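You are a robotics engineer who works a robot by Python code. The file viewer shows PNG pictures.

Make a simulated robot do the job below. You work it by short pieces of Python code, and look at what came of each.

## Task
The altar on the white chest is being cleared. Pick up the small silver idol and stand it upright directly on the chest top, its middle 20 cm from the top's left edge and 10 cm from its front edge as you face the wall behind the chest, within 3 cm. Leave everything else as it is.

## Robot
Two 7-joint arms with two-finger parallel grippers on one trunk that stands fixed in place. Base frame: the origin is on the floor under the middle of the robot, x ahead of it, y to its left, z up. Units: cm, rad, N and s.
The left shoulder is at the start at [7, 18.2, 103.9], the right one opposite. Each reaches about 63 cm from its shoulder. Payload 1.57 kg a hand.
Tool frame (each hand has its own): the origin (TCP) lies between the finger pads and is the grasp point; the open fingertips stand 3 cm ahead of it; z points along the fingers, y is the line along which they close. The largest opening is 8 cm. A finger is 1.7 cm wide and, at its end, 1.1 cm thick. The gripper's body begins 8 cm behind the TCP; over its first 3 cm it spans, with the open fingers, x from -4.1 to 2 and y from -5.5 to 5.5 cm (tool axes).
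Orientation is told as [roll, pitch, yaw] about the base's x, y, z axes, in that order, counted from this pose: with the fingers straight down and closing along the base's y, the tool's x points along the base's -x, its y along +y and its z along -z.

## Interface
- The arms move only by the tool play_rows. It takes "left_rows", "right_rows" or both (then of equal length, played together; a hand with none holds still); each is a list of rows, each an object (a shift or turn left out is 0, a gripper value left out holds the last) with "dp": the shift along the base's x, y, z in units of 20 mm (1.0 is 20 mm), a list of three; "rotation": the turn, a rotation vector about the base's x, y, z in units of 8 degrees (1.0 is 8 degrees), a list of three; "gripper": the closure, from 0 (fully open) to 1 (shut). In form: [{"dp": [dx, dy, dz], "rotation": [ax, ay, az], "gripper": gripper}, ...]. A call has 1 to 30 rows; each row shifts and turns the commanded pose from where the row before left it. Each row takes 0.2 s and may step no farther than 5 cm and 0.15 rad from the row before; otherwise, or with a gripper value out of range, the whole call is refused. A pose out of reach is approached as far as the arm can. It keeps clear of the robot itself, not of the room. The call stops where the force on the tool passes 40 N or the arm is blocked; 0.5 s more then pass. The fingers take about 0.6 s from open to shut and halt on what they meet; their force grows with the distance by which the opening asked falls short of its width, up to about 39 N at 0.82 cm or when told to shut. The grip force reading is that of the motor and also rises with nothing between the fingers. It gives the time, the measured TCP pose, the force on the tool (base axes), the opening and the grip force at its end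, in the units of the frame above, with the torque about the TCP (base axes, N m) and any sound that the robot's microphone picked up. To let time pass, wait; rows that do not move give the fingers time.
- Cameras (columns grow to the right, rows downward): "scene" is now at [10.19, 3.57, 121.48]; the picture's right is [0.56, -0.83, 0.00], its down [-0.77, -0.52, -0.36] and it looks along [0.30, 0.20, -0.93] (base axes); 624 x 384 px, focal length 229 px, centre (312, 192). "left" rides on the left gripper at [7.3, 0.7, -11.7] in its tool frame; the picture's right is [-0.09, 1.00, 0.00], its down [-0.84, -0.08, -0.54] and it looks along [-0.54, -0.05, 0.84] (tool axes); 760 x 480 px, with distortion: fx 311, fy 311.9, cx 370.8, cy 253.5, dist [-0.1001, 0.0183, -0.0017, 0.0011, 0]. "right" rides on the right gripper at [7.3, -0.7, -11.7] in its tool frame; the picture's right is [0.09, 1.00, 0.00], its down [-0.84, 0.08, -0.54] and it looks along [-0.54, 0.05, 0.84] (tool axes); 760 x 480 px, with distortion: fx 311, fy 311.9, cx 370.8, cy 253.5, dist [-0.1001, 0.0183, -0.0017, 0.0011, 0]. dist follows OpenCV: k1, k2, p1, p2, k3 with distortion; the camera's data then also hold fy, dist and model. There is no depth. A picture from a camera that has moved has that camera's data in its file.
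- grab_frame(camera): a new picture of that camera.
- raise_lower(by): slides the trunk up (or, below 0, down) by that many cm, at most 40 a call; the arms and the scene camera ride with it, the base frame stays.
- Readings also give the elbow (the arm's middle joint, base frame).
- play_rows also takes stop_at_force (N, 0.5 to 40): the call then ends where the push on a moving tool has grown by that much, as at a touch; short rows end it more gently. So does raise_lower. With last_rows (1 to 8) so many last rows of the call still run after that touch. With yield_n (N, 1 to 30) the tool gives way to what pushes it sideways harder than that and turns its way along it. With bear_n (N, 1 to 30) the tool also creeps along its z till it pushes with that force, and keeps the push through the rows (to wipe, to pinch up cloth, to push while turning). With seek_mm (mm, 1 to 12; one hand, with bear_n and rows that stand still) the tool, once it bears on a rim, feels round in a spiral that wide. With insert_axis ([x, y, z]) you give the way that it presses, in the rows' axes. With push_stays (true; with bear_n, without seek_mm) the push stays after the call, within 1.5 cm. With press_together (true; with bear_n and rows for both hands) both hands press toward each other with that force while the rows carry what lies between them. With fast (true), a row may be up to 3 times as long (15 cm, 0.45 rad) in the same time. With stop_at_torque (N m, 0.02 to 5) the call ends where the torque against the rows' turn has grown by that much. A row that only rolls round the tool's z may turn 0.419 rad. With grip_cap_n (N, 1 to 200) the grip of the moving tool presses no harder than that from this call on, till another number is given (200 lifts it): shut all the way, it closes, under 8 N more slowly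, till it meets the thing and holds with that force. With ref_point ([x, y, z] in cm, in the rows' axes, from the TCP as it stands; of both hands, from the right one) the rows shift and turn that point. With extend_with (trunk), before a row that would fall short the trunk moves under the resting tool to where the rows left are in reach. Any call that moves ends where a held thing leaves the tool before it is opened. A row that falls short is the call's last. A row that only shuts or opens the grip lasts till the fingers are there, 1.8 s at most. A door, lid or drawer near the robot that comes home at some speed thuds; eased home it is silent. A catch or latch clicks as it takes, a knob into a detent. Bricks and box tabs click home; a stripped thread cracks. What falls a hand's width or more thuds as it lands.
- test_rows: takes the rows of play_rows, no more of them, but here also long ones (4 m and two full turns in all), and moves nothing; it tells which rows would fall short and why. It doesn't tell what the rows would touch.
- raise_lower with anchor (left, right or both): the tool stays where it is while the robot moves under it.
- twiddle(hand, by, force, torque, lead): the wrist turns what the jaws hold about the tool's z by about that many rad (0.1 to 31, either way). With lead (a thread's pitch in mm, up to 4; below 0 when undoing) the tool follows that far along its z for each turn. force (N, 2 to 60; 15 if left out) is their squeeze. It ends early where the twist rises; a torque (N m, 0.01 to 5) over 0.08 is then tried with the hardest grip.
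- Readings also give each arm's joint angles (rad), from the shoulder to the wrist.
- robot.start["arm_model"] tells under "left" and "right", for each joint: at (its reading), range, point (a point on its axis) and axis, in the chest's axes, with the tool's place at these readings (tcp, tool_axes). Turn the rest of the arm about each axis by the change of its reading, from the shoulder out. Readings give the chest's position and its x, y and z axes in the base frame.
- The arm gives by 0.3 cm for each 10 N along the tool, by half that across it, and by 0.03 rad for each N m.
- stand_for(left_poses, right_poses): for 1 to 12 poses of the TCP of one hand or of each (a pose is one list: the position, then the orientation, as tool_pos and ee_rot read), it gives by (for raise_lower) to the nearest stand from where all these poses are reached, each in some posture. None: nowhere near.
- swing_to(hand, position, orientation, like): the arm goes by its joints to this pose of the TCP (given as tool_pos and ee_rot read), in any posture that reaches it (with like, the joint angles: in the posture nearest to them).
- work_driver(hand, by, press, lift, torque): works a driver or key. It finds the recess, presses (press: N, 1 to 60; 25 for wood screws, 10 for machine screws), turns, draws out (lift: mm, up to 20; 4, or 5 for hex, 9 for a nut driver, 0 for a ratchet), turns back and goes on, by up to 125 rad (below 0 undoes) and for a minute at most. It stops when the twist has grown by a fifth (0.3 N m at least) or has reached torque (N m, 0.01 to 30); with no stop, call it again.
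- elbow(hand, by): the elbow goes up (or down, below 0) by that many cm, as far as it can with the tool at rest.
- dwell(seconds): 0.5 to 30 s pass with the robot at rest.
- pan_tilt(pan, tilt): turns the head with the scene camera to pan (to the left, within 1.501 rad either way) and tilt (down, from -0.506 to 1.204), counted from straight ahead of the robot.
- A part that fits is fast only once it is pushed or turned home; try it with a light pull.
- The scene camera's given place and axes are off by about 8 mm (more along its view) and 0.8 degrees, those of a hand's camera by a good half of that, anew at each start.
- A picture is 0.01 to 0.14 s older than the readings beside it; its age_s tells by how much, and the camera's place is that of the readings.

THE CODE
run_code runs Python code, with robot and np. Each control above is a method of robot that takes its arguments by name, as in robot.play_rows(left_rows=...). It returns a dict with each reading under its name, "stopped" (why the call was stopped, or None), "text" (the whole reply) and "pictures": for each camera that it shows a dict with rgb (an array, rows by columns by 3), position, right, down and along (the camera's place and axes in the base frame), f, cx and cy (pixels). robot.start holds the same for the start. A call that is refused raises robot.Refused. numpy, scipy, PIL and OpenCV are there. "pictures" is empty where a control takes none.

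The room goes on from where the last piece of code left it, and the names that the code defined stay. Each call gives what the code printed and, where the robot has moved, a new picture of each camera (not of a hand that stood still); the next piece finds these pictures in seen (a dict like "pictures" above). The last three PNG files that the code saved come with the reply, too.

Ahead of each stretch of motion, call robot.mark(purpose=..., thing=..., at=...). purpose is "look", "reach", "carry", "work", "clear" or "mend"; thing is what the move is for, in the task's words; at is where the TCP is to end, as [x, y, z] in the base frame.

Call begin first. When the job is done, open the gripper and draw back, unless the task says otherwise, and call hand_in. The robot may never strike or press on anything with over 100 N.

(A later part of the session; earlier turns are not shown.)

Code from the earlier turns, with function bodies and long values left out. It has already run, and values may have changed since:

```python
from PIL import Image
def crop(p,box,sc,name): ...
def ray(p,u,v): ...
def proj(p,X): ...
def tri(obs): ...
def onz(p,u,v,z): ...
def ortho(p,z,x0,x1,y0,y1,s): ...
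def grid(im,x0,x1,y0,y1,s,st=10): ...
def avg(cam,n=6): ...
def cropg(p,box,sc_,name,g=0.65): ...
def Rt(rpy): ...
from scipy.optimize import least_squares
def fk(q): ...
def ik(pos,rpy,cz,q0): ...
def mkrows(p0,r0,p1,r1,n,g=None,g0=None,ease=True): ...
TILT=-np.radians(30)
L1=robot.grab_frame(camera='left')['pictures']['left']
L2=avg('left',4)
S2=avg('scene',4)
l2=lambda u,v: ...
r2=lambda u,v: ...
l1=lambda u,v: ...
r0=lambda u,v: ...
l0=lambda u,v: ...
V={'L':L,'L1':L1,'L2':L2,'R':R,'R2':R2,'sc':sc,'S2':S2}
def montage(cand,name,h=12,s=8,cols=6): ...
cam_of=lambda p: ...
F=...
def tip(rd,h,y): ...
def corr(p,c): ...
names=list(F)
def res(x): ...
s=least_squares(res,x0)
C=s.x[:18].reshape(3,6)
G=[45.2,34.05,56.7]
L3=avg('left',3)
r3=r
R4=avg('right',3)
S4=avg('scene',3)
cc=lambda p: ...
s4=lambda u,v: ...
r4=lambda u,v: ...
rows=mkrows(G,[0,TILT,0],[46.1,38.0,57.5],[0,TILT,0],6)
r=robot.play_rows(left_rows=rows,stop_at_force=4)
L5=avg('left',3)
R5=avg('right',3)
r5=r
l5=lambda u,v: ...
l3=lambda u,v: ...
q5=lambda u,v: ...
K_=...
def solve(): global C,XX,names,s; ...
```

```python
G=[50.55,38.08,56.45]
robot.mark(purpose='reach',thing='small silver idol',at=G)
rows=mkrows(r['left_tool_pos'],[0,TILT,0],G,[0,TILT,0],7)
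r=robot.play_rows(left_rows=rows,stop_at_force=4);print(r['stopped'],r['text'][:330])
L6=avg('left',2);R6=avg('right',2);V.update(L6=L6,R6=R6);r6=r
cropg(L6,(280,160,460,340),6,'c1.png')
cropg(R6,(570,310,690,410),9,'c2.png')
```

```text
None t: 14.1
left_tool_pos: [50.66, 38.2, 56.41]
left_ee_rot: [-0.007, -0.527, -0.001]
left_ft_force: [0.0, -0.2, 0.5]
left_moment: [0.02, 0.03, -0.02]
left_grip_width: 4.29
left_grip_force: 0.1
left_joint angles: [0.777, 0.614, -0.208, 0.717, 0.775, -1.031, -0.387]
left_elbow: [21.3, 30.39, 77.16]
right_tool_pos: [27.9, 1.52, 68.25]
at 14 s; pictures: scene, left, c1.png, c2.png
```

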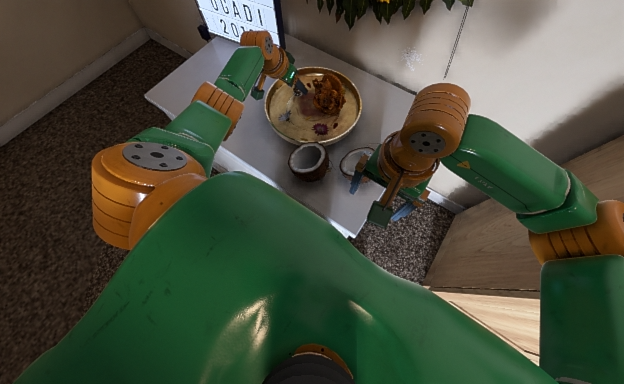

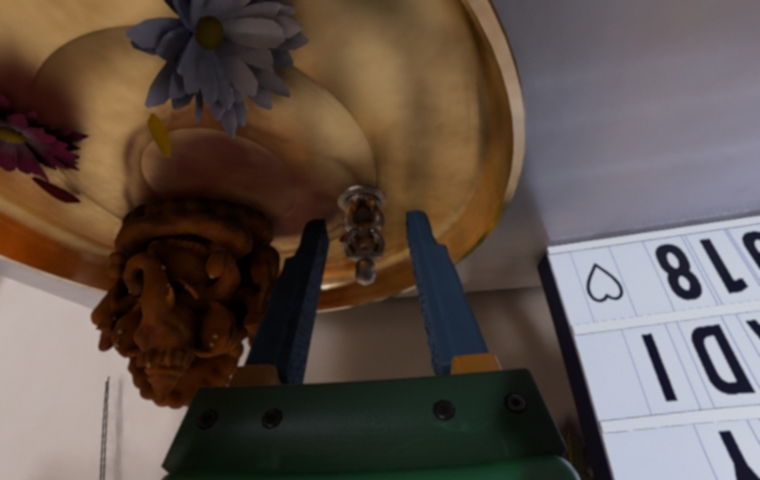

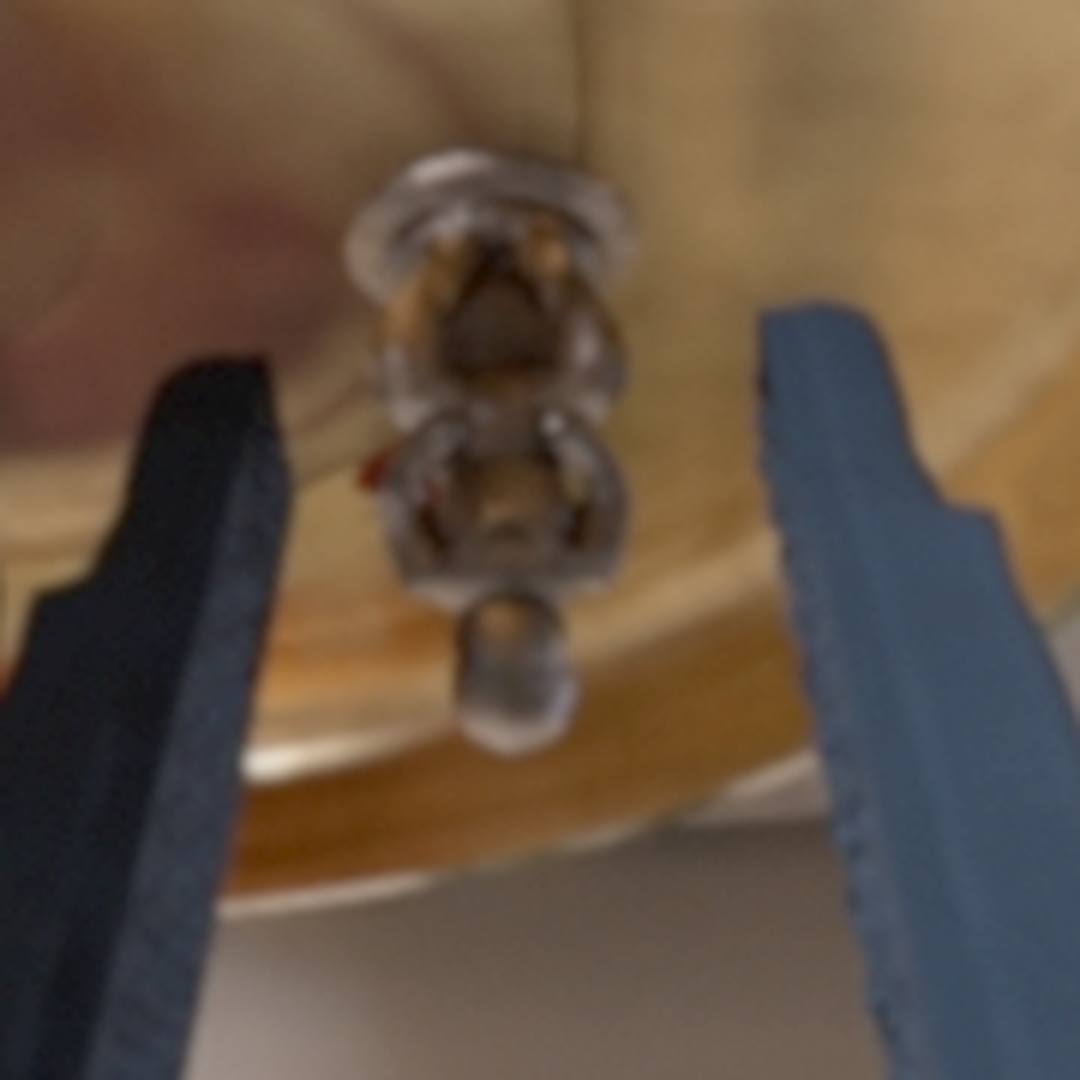

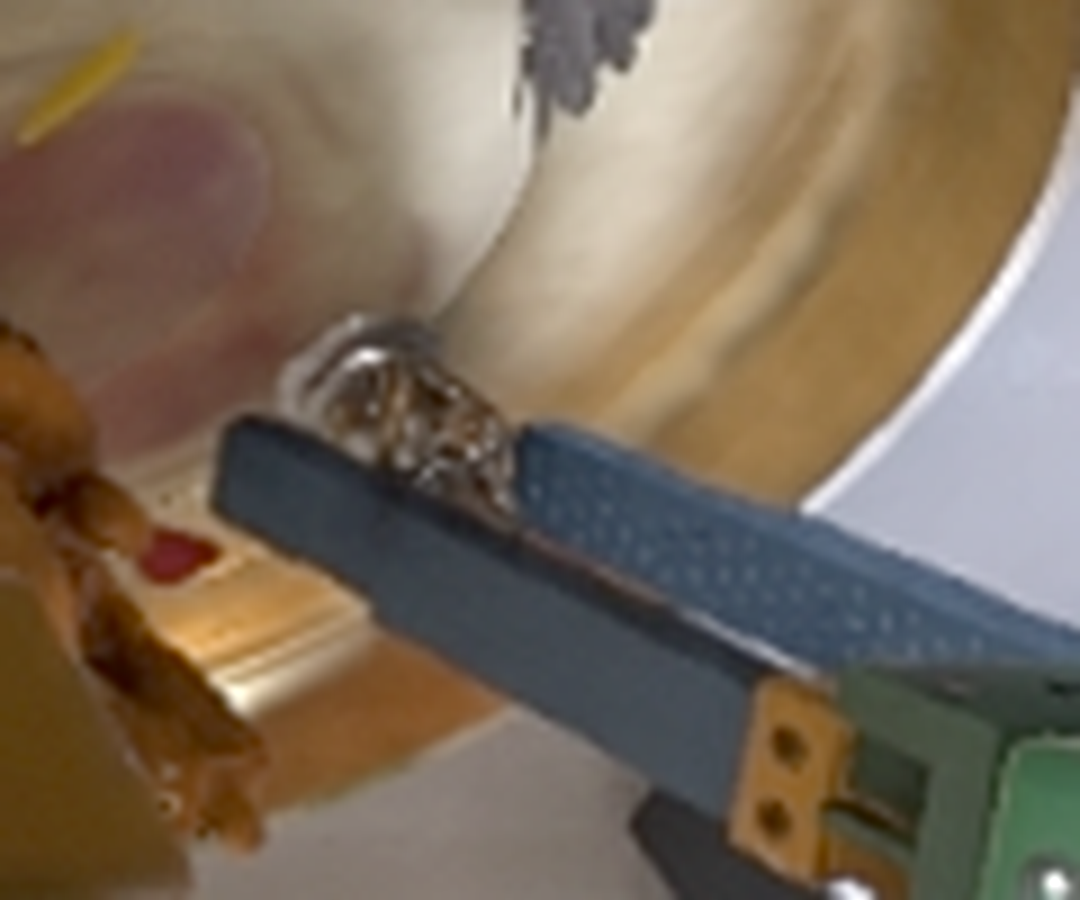

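```python
robot.mark(purpose='reach',thing='small silver idol',at=[50.3,38.03,56.3])
rows=[{'dp':[-0.09,-0.045,-0.03],'gripper':0.5},{'dp':[-0.09,-0.045,-0.03],'gripper':0.58},{'gripper':1.0},{}]
r=robot.play_rows(left_rows=rows,grip_cap_n=12);print(r['stopped'],r['text'][:330])
L7=avg('left',2);R7=avg('right',2);V.update(L7=L7,R7=R7);r7=r
cropg(L7,(280,160,460,340),6,'c1.png')
cropg(R7,(570,310,690,410),9,'c2.png')
```

```text
None t: 16.4
left_tool_pos: [50.23, 38.03, 56.36]
left_ee_rot: [0.002, -0.531, -0.001]
left_ft_force: [0.0, -0.5, 0.1]
left_mean force: [0.23, -0.32, 0.06]
left_moment: [-0.01, 0.0, 0.0]
left_grip_width: 2.1
left_grip_force: 10.1
left_joint angles: [0.721, 0.63, -0.201, 0.805, 0.768, -1.044, -0.344]
left_elbow: [20.7, 30.65, 76.8]
ri
at 16 s; pictures: scene, left, c1.png, c2.png
```

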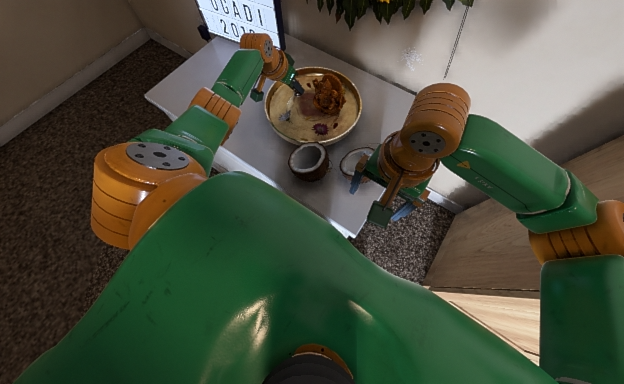

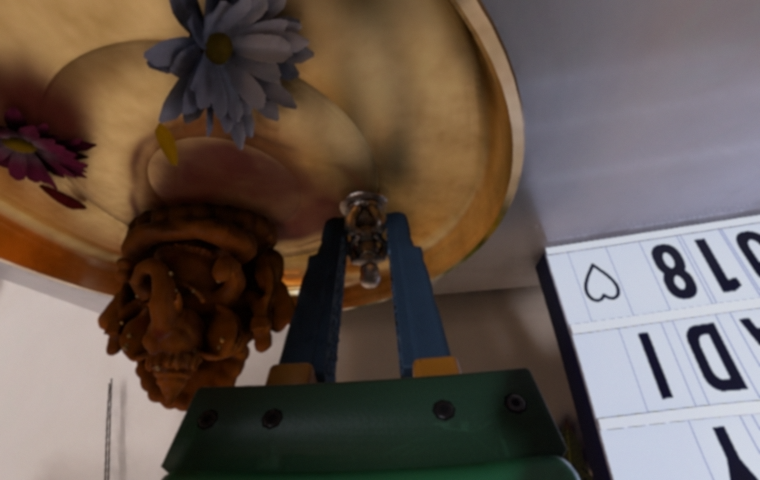

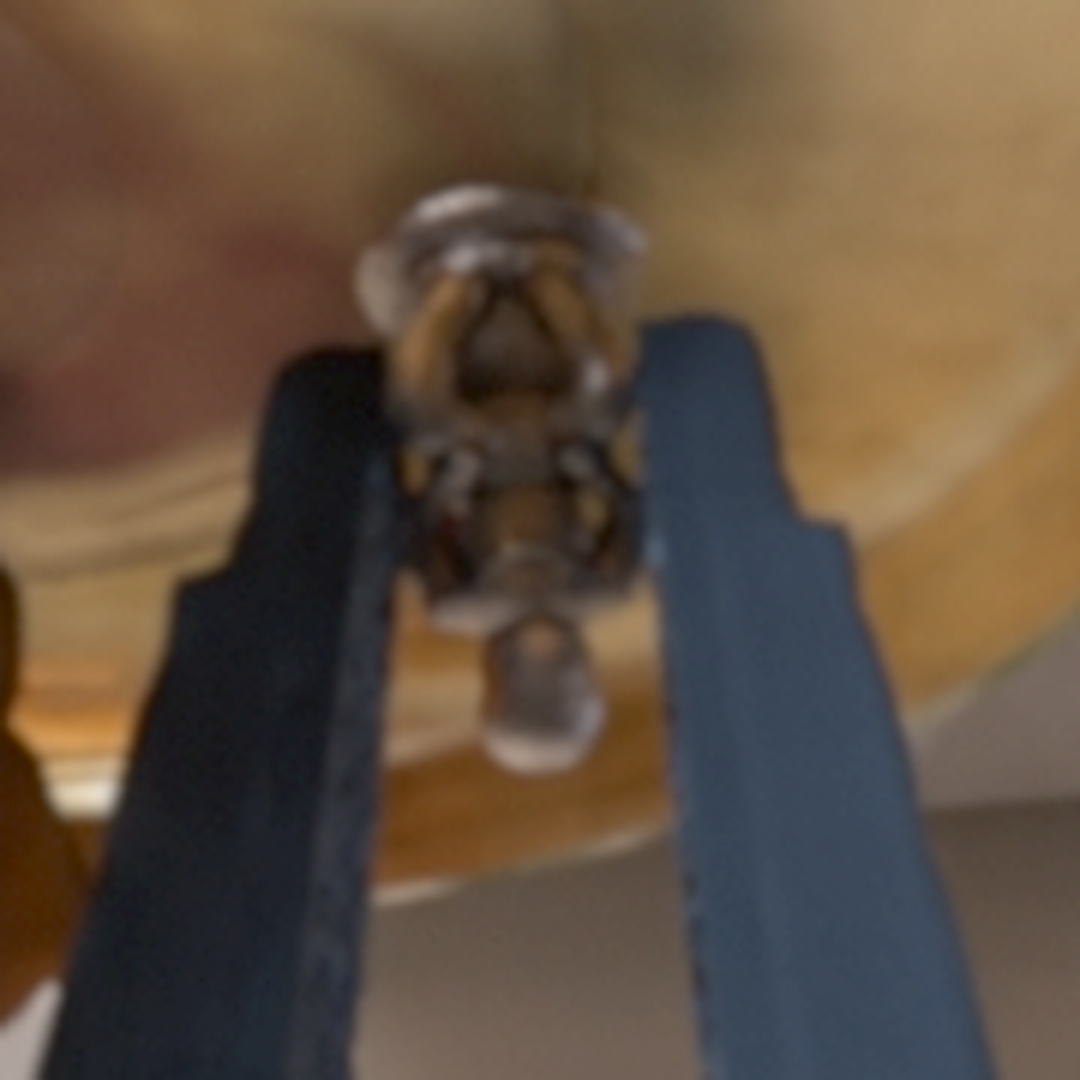

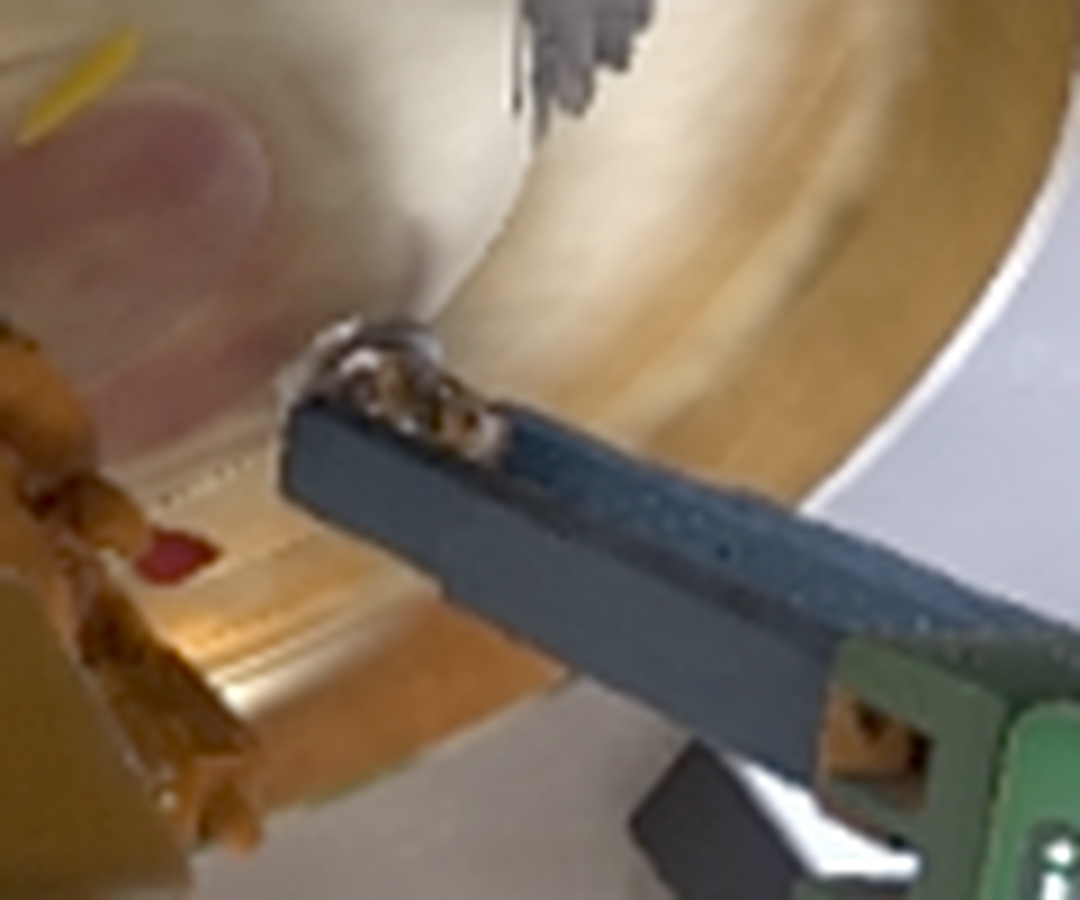

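```python
from math import comb
def bez(Ps,n):
    t=np.linspace(0,1,n+1);t=t*t*(3-2*t);k=len(Ps)-1
    return sum(comb(k,i)*((1-t)**(k-i)*t**i)[:,None]*np.array(Ps[i],float) for i in range(k+1))
p0=np.array(r['left_tool_pos']);YAW=0.8
T=np.array([34.5-1.3*np.cos(YAW),58.5-1.3*np.sin(YAW),58.0])
Pth=bez([[*p0,0],[p0[0]-.5,p0[1],66,0],[47,42,67,0.15],[T[0]+1,T[1]-1,65,YAW],[*T,YAW]],20)
print(Pth.round(1)[:12])
rows=[{'dp':(d[:3]/2).tolist(),'rotation':[0,0,float(d[3]/np.radians(8))]} for d in np.diff(Pth,axis=0)]
tt=robot.test_rows(left_rows=rows+[{'dp':[0,0.5,-1.9]}])['text'];print(tt)
if 'every row is in reach' in tt:
    robot.mark(purpose='carry',thing='small silver idol',at=[float(T[0]),float(T[1]),55.0])
    r=robot.play_rows(left_rows=rows);print(r['stopped'],r['text'])
    L8=avg('left',2);R8=avg('right',2);S8=avg('scene',2);V.update(L8=L8,R8=R8,S8=S8);r8=r
    cropg(L8,(280,160,460,340),6,'c1.png')
```

```text
[[50.2 38.  56.4  0. ]
 [50.2 38.  56.6  0. ]
 [50.2 38.  57.4  0. ]
 [50.1 38.1 58.5  0. ]
 [49.8 38.3 59.8  0. ]
 [49.5 38.7 61.2  0. ]
 [48.9 39.3 62.5  0.1]
 [48.1 40.3 63.6  0.1]
 [47.  41.7 64.4  0.1]
 [45.6 43.4 64.9  0.2]
 [43.9 45.4 65.   0.3]
 [42.1 47.6 64.8  0.4]]
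every row is in reach
None t: 20.7
left_tool_pos: [33.65, 57.39, 58.0]
left_ee_rot: [-0.001, -0.525, 0.796]
left_ft_force: [0.0, 1.0, -0.5]
left_moment: [-0.04, 0.0, -0.01]
left_grip_width: 2.1
left_grip_force: 10.7
left_joint angles: [0.127, 0.956, 0.337, 1.018, 0.717, -1.079, 0.183]
left_elbow: [10.6, 36.31, 77.55]
right_tool_pos: [27.89, 1.52, 68.25]
right_ee_rot: [-0.001, 0.001, 0.0]
right_ft_force: [-0.5, -0.3, 0.2]
right_moment: [-0.02, 0.0, 0.02]
right_grip_width: 8.01
right_grip_force: 0.0
right_joint angles: [1.302, 0.096, -1.302, 1.88, -1.763, 1.874, -1.424]
right_elbow: [28.22, -18.04, 83.77]
left joints allow a turn about the tool's z of: [3.491, -4.014]
trunk travel left (down, up): [-52.7, 41.3]
chest position: [0.34, 0.23, 88.92]
chest axes: [[1.0, 0.0, -0.0021], [0.0, 1.0, -0.0025], [0.0021, 0.0025, 1.0]]
head pan, tilt: [0.595, 1.201]
at 21 s; pictures: scene, left, c1.png
```

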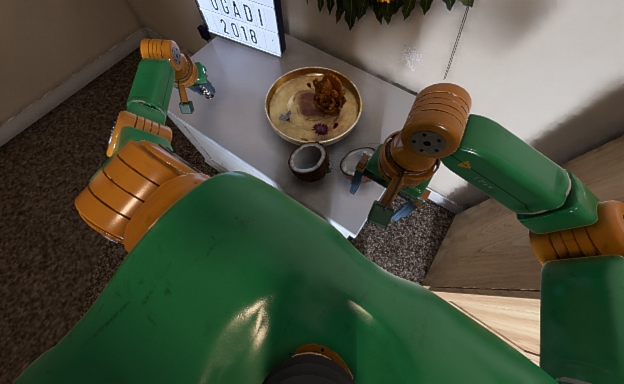

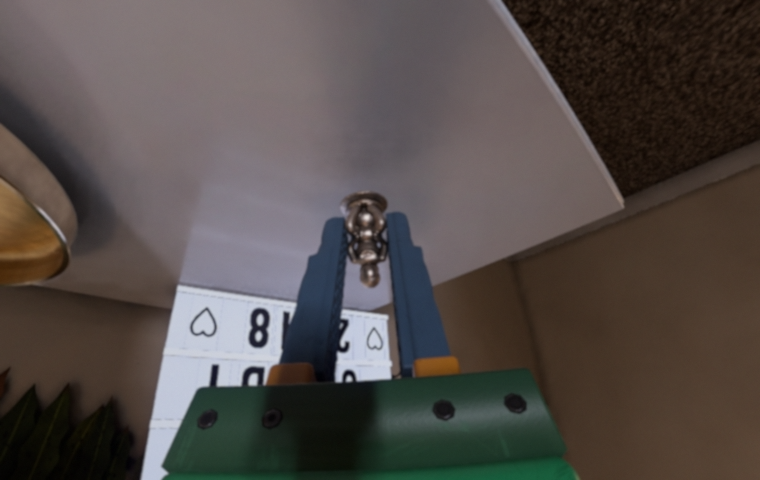

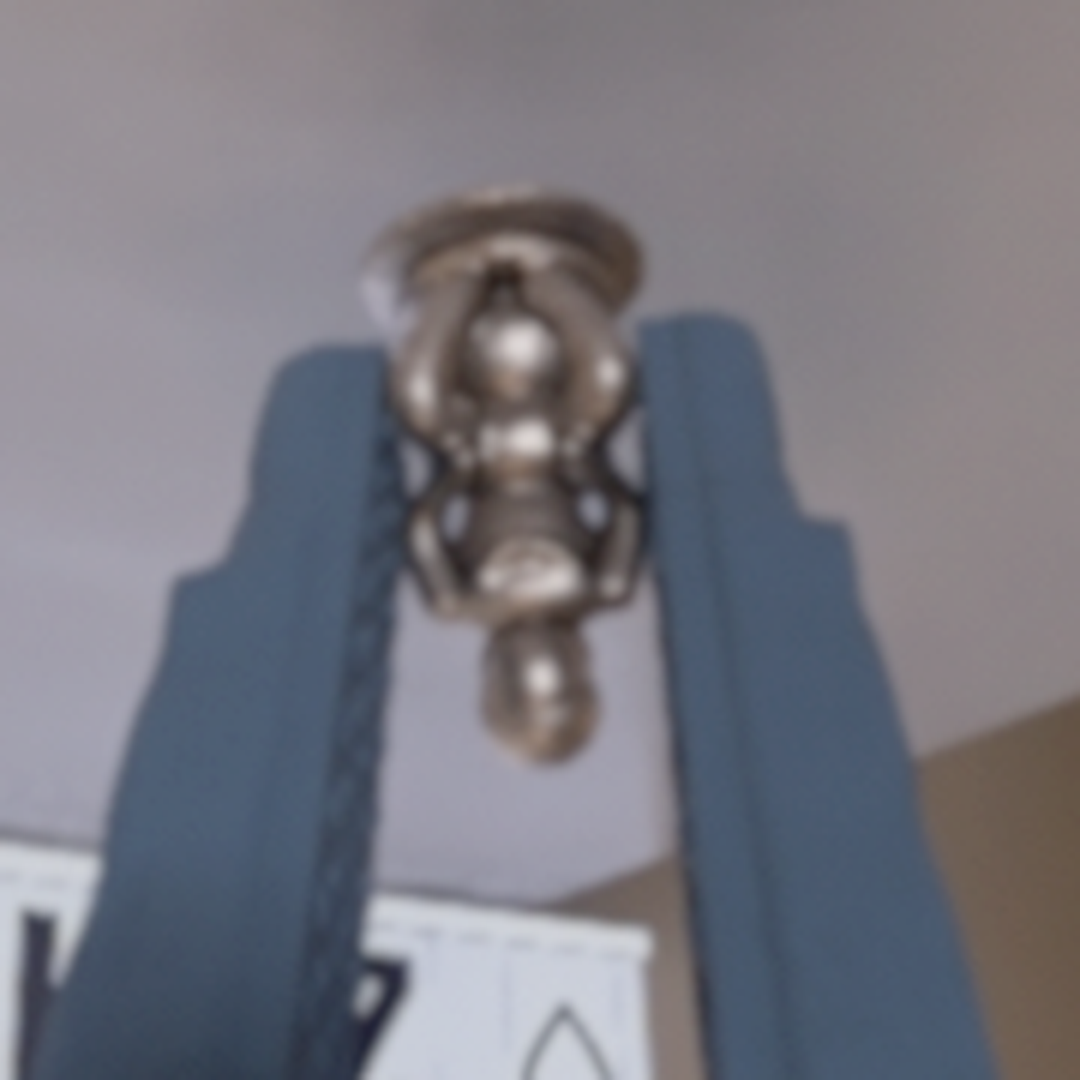

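```python
montage([('FL','L8',623,208),('lbBR','L8',178,285),('lbBL','L8',389,315),('e','L8',500,20),('e','L8',580,130),('lbBR','L7',545,248)],'c1.png')
print('nominal',tri(F['FL']+[(L8,623,209)]),tri([F['FL'][0],(L8,623,209)]))
F['FL']+=[(L8,622.5,209)]
F['lbBR']+=[(L8,178,284.5),(L7,545,247.5)]
F['lbBL']+=[(L8,388.5,314.5)]
solve()
B=(15,70,40,90,14)
Image.fromarray(grid(ortho(cc(L8),XX['FL'][2],*B),*B)).save('c2.png')
```

```text
nominal (array([24.97, 74.89, 52.71]), [0.38, 0.3, 0.26]) (array([24.95, 75.42, 52.54]), [0.28, 0.28])
[[0.276, -0.515, -0.97, -0.004, 0.01, 0.005], [-0.098, -0.248, -0.364, -0.007, -0.002, -0.003], [0.399, 0.519, -1.039, 0.009, -0.013, -0.015]] 0.7233180710255092 2.4246318162477856
FL [24.12 79.17 50.85]
FR [24.27  0.47 50.79]
BR [72.84  0.67 50.8 ]
lbBR [62.53 53.78 50.85]
lbBL [58.11 83.85 50.67]
lbTR [62.99 53.76 73.1 ]
head [46.35 34.21 56.74]
foot [45.98 34.18 52.37]
yp [45.6  29.95 52.44]
rp [56.11 37.13 52.47]
stem [41.37 33.49 52.34]
ftip [43.63 34.41 55.2 ]
should [46.13 34.17 55.66]
head2 [51.69 38.12 56.82]
foot2 [51.36 38.07 52.49]
at 21 s; pictures: c1.png, c2.png
```

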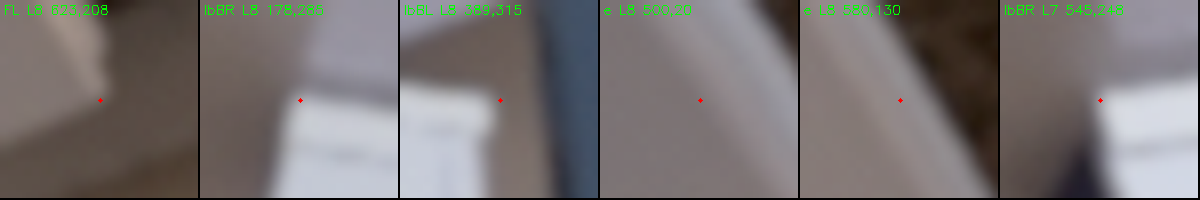

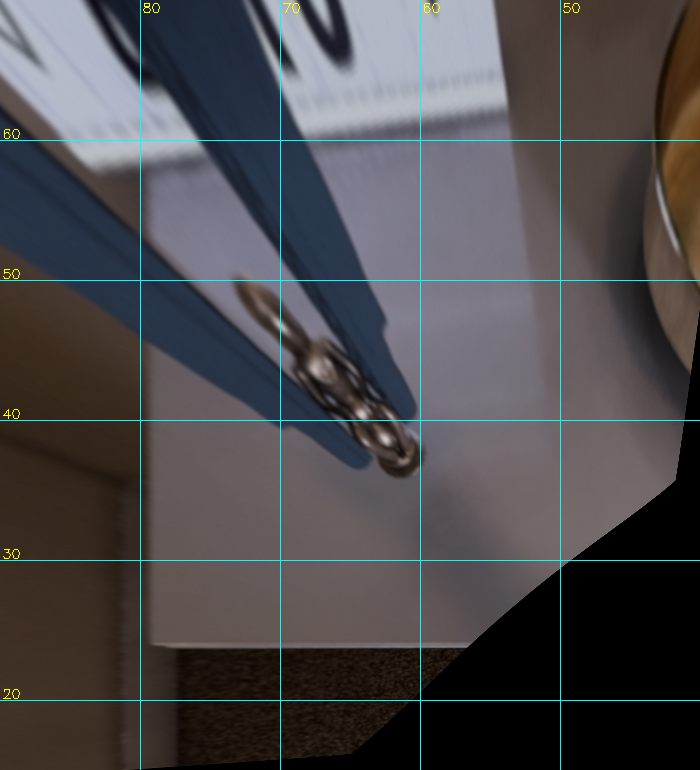

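```python
T2=np.array([34.2-1.3*np.cos(YAW),59.0-1.3*np.sin(YAW)]);d=T2-r['left_tool_pos'][:2];print(d)
robot.mark(purpose='carry',thing='small silver idol',at=[float(T2[0]),float(T2[1]),54.9])
rows=[{'dp':[d[0]/8,d[1]/8,-0.35/2]} for _ in range(4)]+[{'dp':[0,0,-0.11]} for _ in range(5)]+[{'dp':[0,0,-0.05]} for _ in range(14)]
r=robot.play_rows(left_rows=rows,stop_at_force=2.5);print(r['stopped'],r['text'][:500])
L9=avg('left',2);R9=avg('right',2);S9=avg('scene',2);V.update(L9=L9,R9=R9,S9=S9);r9=r
cropg(L9,(280,160,460,340),6,'c1.png')
cropg(S9,(170,60,250,130),10,'c2.png')
```

```text
[-0.35571872  0.67743708]
stopped in row 18 (left hand): the force on the tool changed by as much as was asked; the commanded pose now lies on the row's line, as far along as the tool got t: 24.7
left_tool_pos: [33.21, 58.12, 54.92]
left_ee_rot: [0.001, -0.527, 0.796]
left_ft_force: [0.7, 0.6, -0.6]
left_moment: [0.01, -0.01, -0.03]
left_grip_width: 2.1
left_grip_force: 10.9
left_joint angles: [0.227, 0.918, 0.281, 0.808, 0.719, -0.944, 0.068]
left_elbow: [12.05, 35.9, 77.1]
right_tool_pos: [27.89, 1.53, 68.25]
right_ee_rot: [-0.001, 0.001, 0.0]
right_ft_force: [-0.9, -0.4, 1.0]
right_moment: [0.02, 0.01, -0.03]
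right_grip_width: 8.01
right_grip_force: 0.0
right_joint angles: [1.
at 25 s; pictures: scene, left, c1.png, c2.png
```

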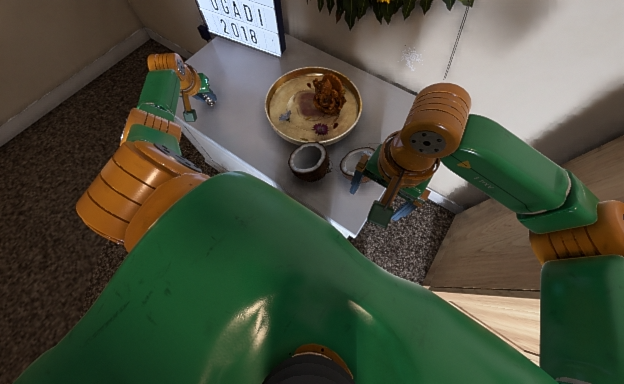

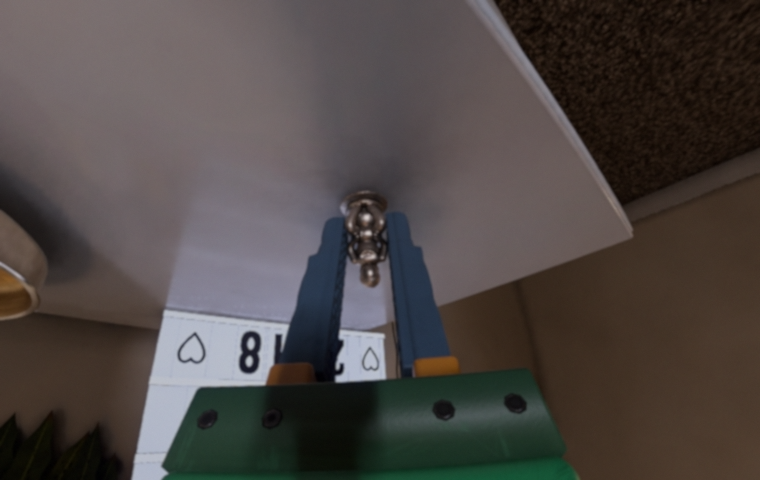

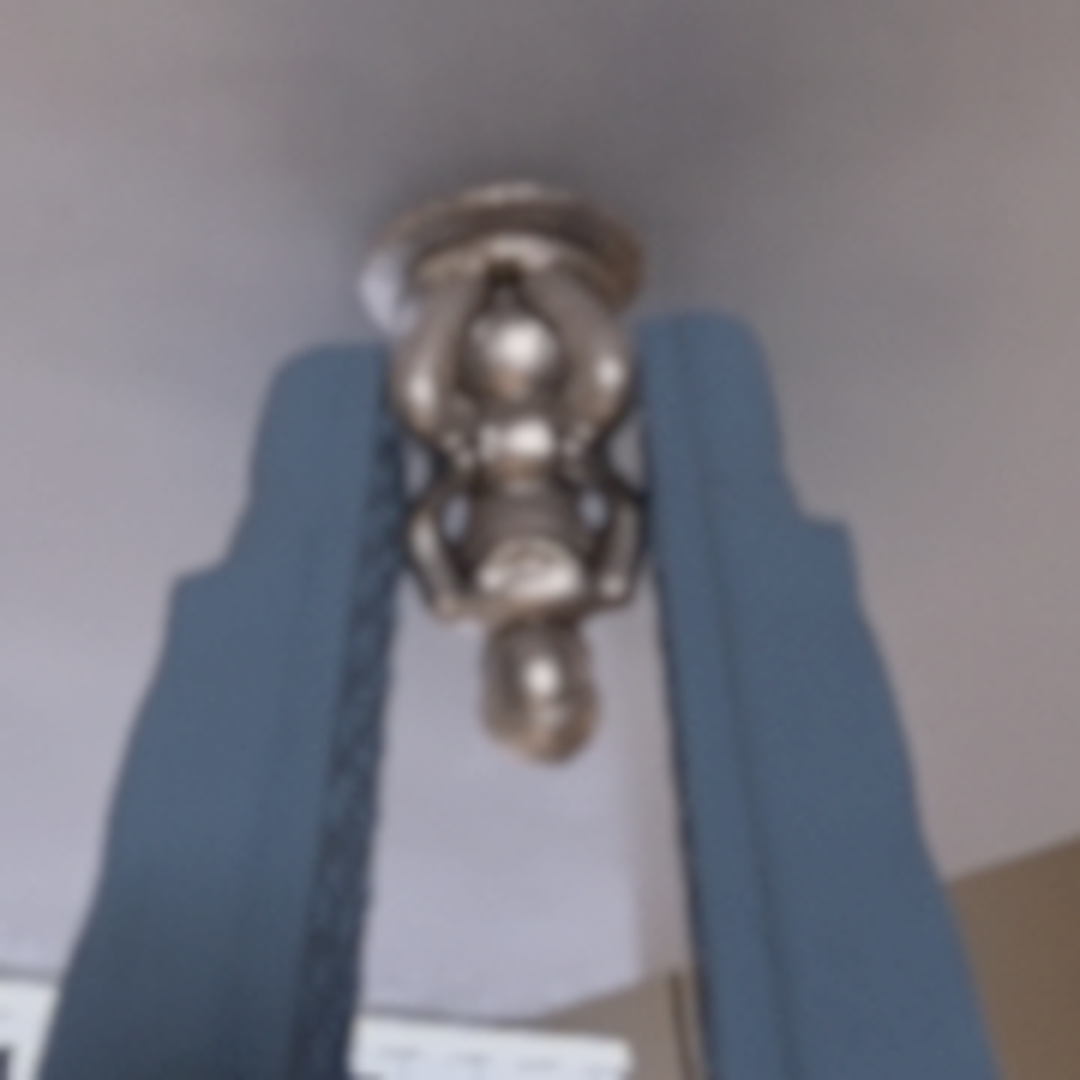

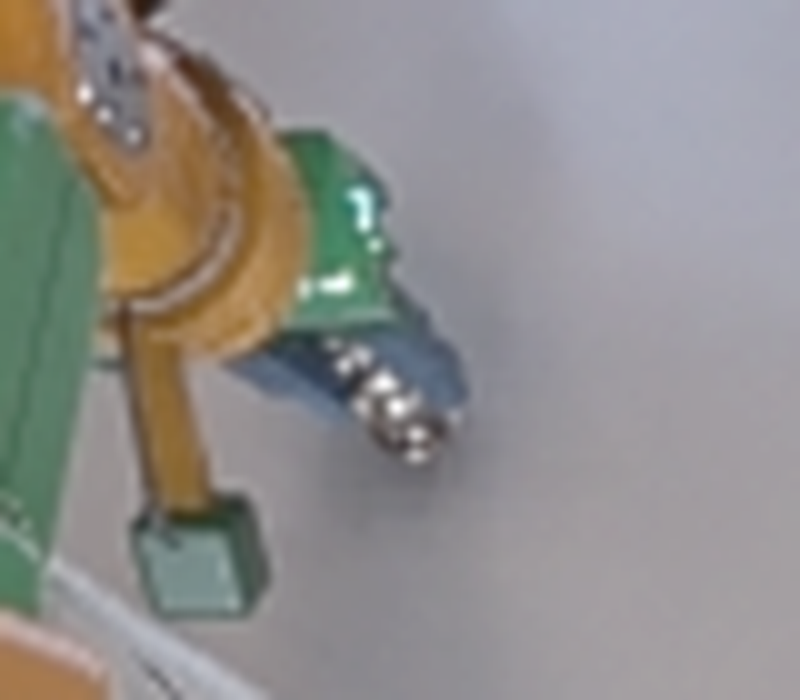

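```python
fl=onz(cc(L9),632,238,50.85);ft=onz(cc(L9),280+503/6-.5,160+272/6-.5,51.0);print(fl,ft,'from front',ft[0]-fl[0],'from left',fl[1]-ft[1])
if abs(ft[0]-fl[0]-10)<1.2 and abs(fl[1]-ft[1]-20)<1.2:
    p0=np.array(r['left_tool_pos']);E=p0+np.array([-5*np.cos(YAW),-5*np.sin(YAW),13])
    robot.mark(purpose='clear',thing='small silver idol',at=E.tolist())
    r=robot.play_rows(left_rows=[{'dp':[0,0,-0.025],'gripper':0.72},{'gripper':0.64},{'gripper':0.5},{'gripper':0.3}]);print(r['stopped'],r['text'][:260])
    L10=robot.grab_frame(camera='left')['pictures']['left'];cropg(L10,(280,160,460,340),5,'c1.png')
    if r['left_grip_width']>4.5:
        rows=mkrows(p0,[0,TILT,YAW],E,[0,TILT,YAW],9,g=0.0,g0=0.3)
        r=robot.play_rows(left_rows=rows);print(r['stopped'],r['text'])
    L11=avg('left',2);S11=avg('scene',3);R11=avg('right',2);V.update(L11=L11,S11=S11,R11=R11)
    cropg(L11,(290,40,450,220),5,'c2.png')
    cropg(S11,(135,20,395,200),4,'c3.png')
```

```text
[24.09773201 79.61486414 50.85      ] [34.01814474 59.13848811 51.        ] from front 9.920412724977123 from left 20.476376030670146
None t: 26.3
left_tool_pos: [33.21, 58.14, 54.95]
left_ee_rot: [-0.001, -0.53, 0.796]
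left_ft_force: [-1.0, 0.5, 0.9]
left_mean force: [-0.18, 0.07, 0.47]
left_moment: [0.01, -0.02, 0.0]
left_grip_width: 5.6
left_grip_force: 0.0
left_joint angles: [0.222, 0.915, 0.
None t: 28.5
left_tool_pos: [29.75, 54.62, 67.89]
left_ee_rot: [0.003, -0.527, 0.795]
left_ft_force: [0.2, 0.0, 0.7]
left_moment: [-0.02, 0.01, 0.0]
left_grip_width: 8.0
left_grip_force: 0.1
left_joint angles: [-0.278, 1.014, 0.822, 1.604, 0.798, -1.518, 0.347]
left_elbow: [5.51, 37.64, 78.63]
right_tool_pos: [27.89, 1.52, 68.25]
right_ee_rot: [-0.001, 0.001, 0.0]
right_ft_force: [0.3, 0.3, -0.3]
right_moment: [0.01, -0.03, 0.01]
right_grip_width: 8.01
right_grip_force: 0.0
right_joint angles: [1.302, 0.096, -1.302, 1.878, -1.763, 1.874, -1.426]
right_elbow: [28.25, -18.22, 83.46]
left joints allow a turn about the tool's z of: [3.491, -4.363]
trunk travel left (down, up): [-52.6, 41.4]
chest position: [0.31, 0.21, 88.92]
chest axes: [[1.0, 0.0, -0.0018], [0.0, 1.0, -0.0022], [0.0018, 0.0022, 1.0]]
head pan, tilt: [0.595, 1.201]
at 29 s; pictures: scene, left, c1.png, c2.png, c3.png
```

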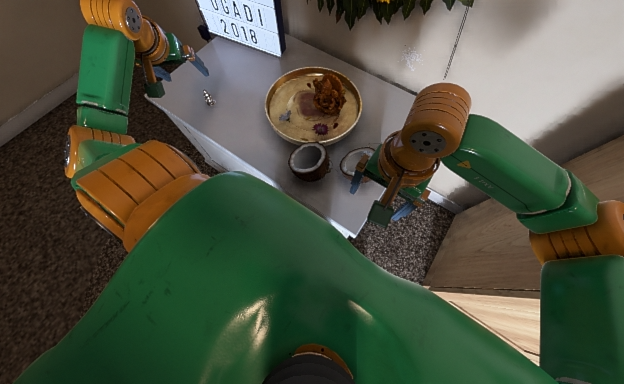

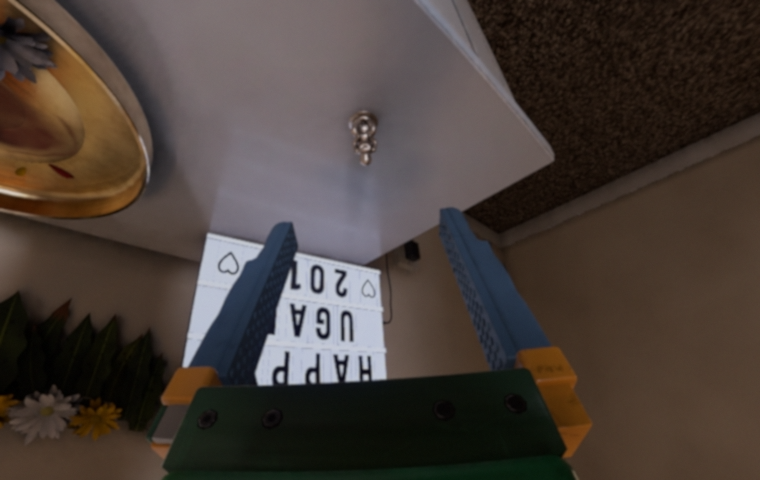

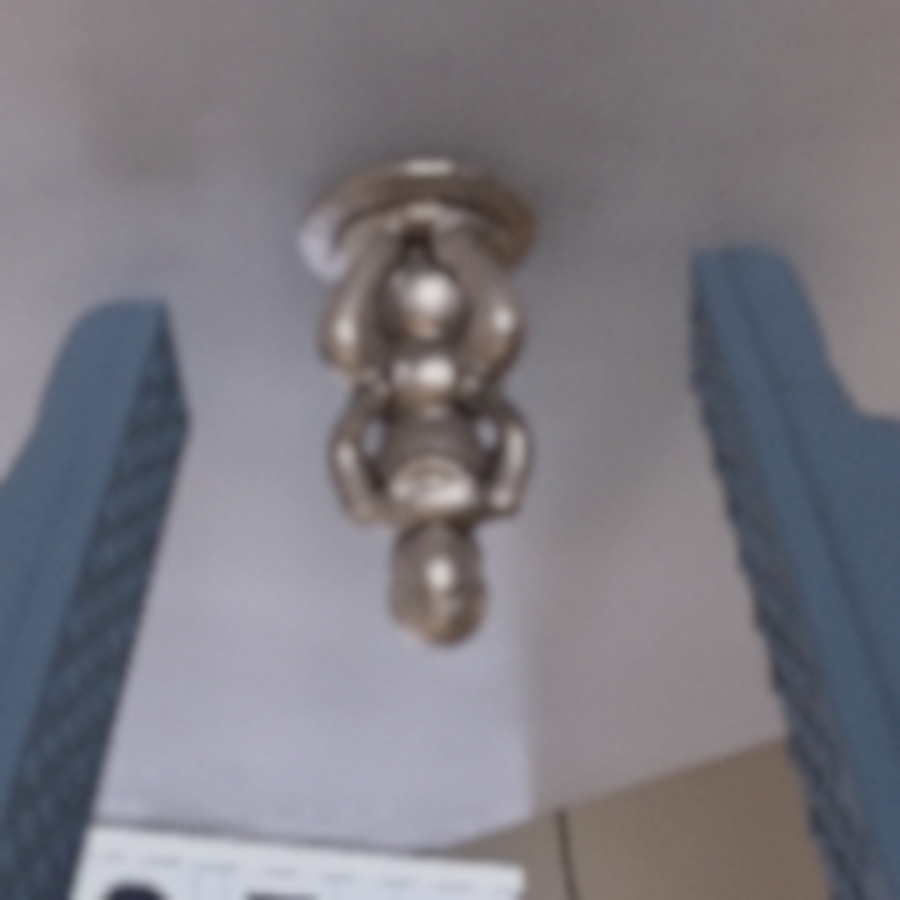

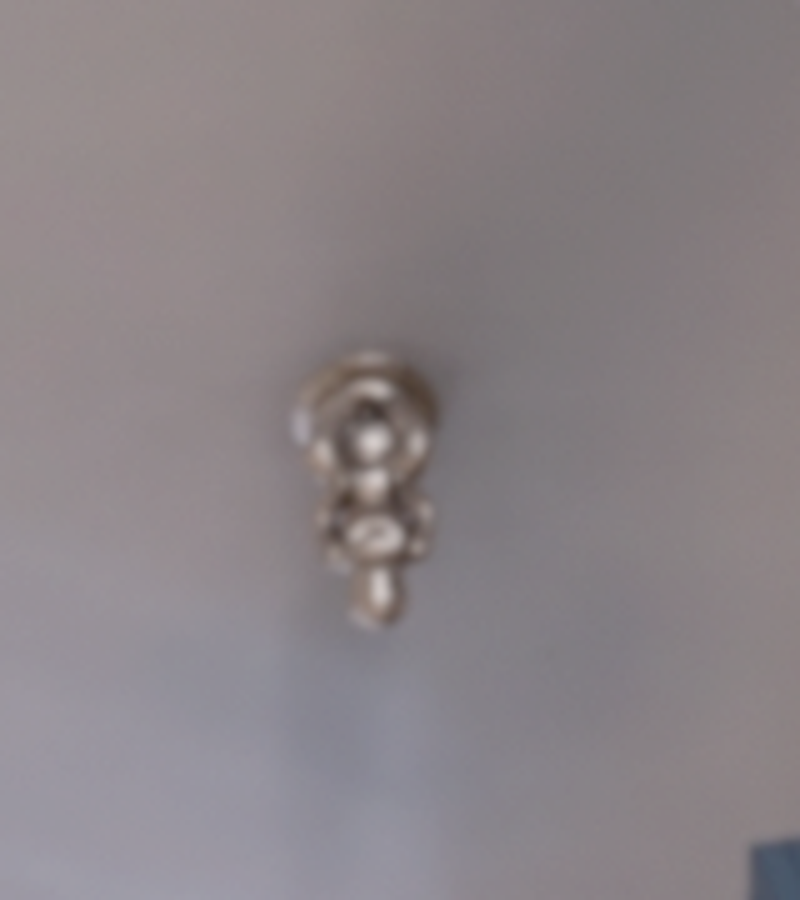

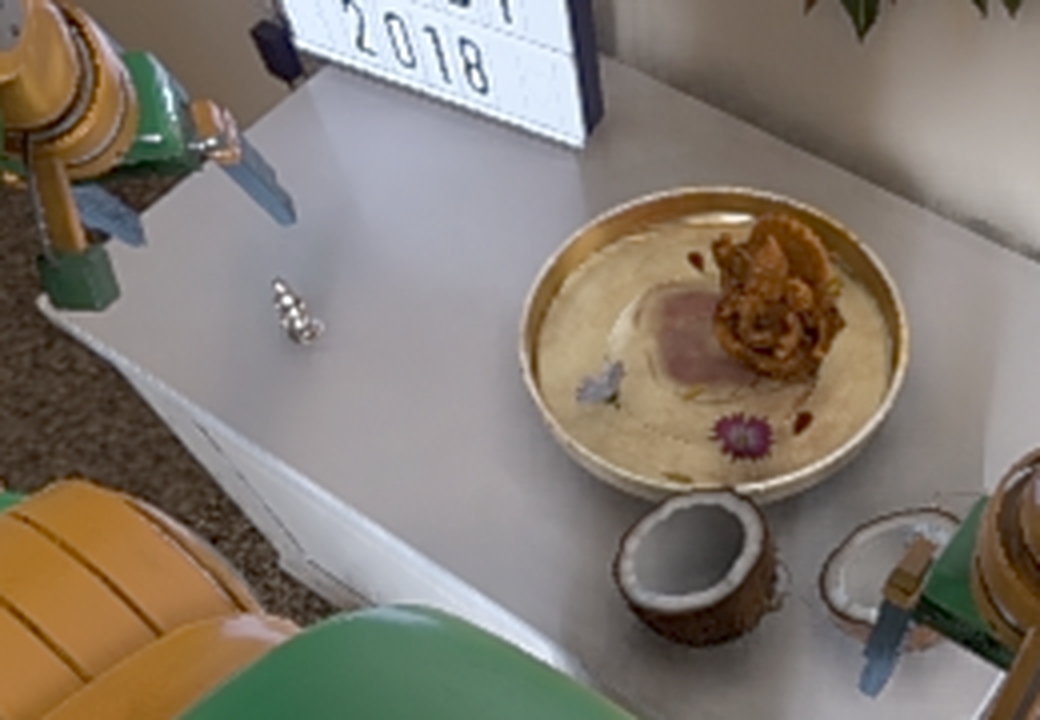

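```python
a=lambda u,v:(cc(L11),290+u/5-.5,40+v/5-.5);b=lambda u,v:(cc(S11),135+u/4-.5,20+v/4-.5)
print('foot',tri([a(366,415),b(305,329)]),'head',tri([a(377,600),b(280,287)]))
for n,ft,fl in (('left',onz(*a(366,415),51),onz(cc(L11),553,161,50.85)),('scene',onz(*b(305,329),51),onz(*b(38,300),50.85))):
    print(n,'from front',round(ft[0]-fl[0],1),'from left',round(fl[1]-ft[1],1))
Image.fromarray(np.hstack([S2['rgb'][0:200,190:400],S11['rgb'][0:200,190:400]])).resize((1260,600),Image.LANCZOS).save('c1.png')
```

```text
foot (array([34.06, 58.98, 51.3 ]), [0.07, 0.07]) head (array([34.04, 58.98, 55.7 ]), [0.05, 0.05])
left from front 9.8 from left 20.2
scene from front 10.0 from left 19.8
at 29 s; pictures: c1.png
```

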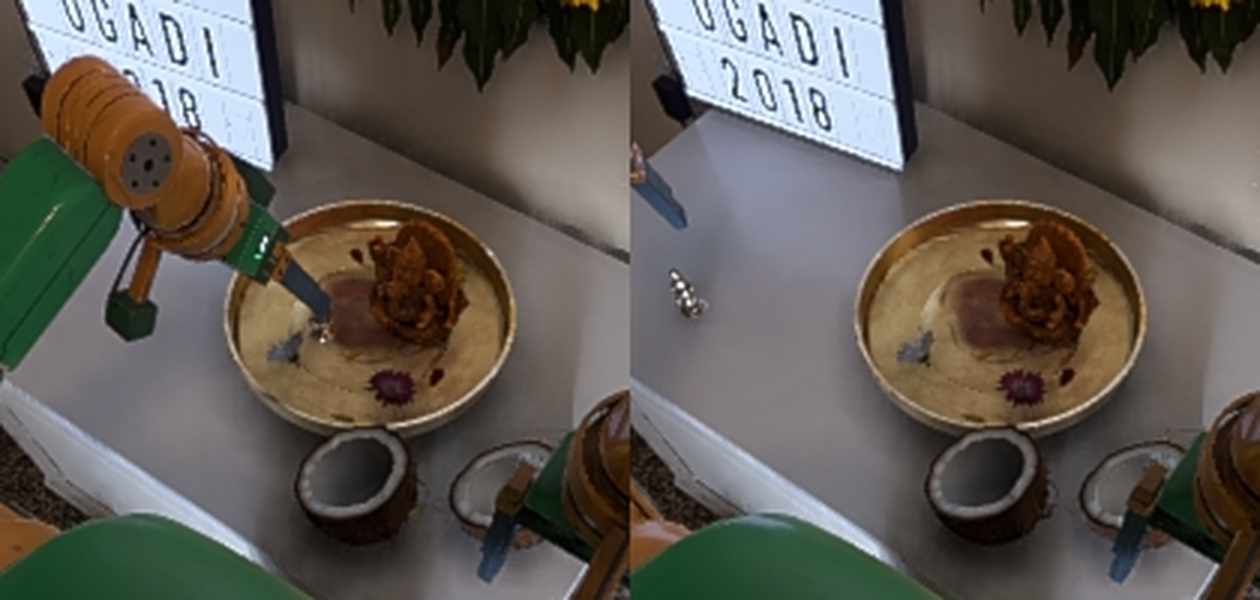

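Request:
hand_in()

```text
Handed in.
```

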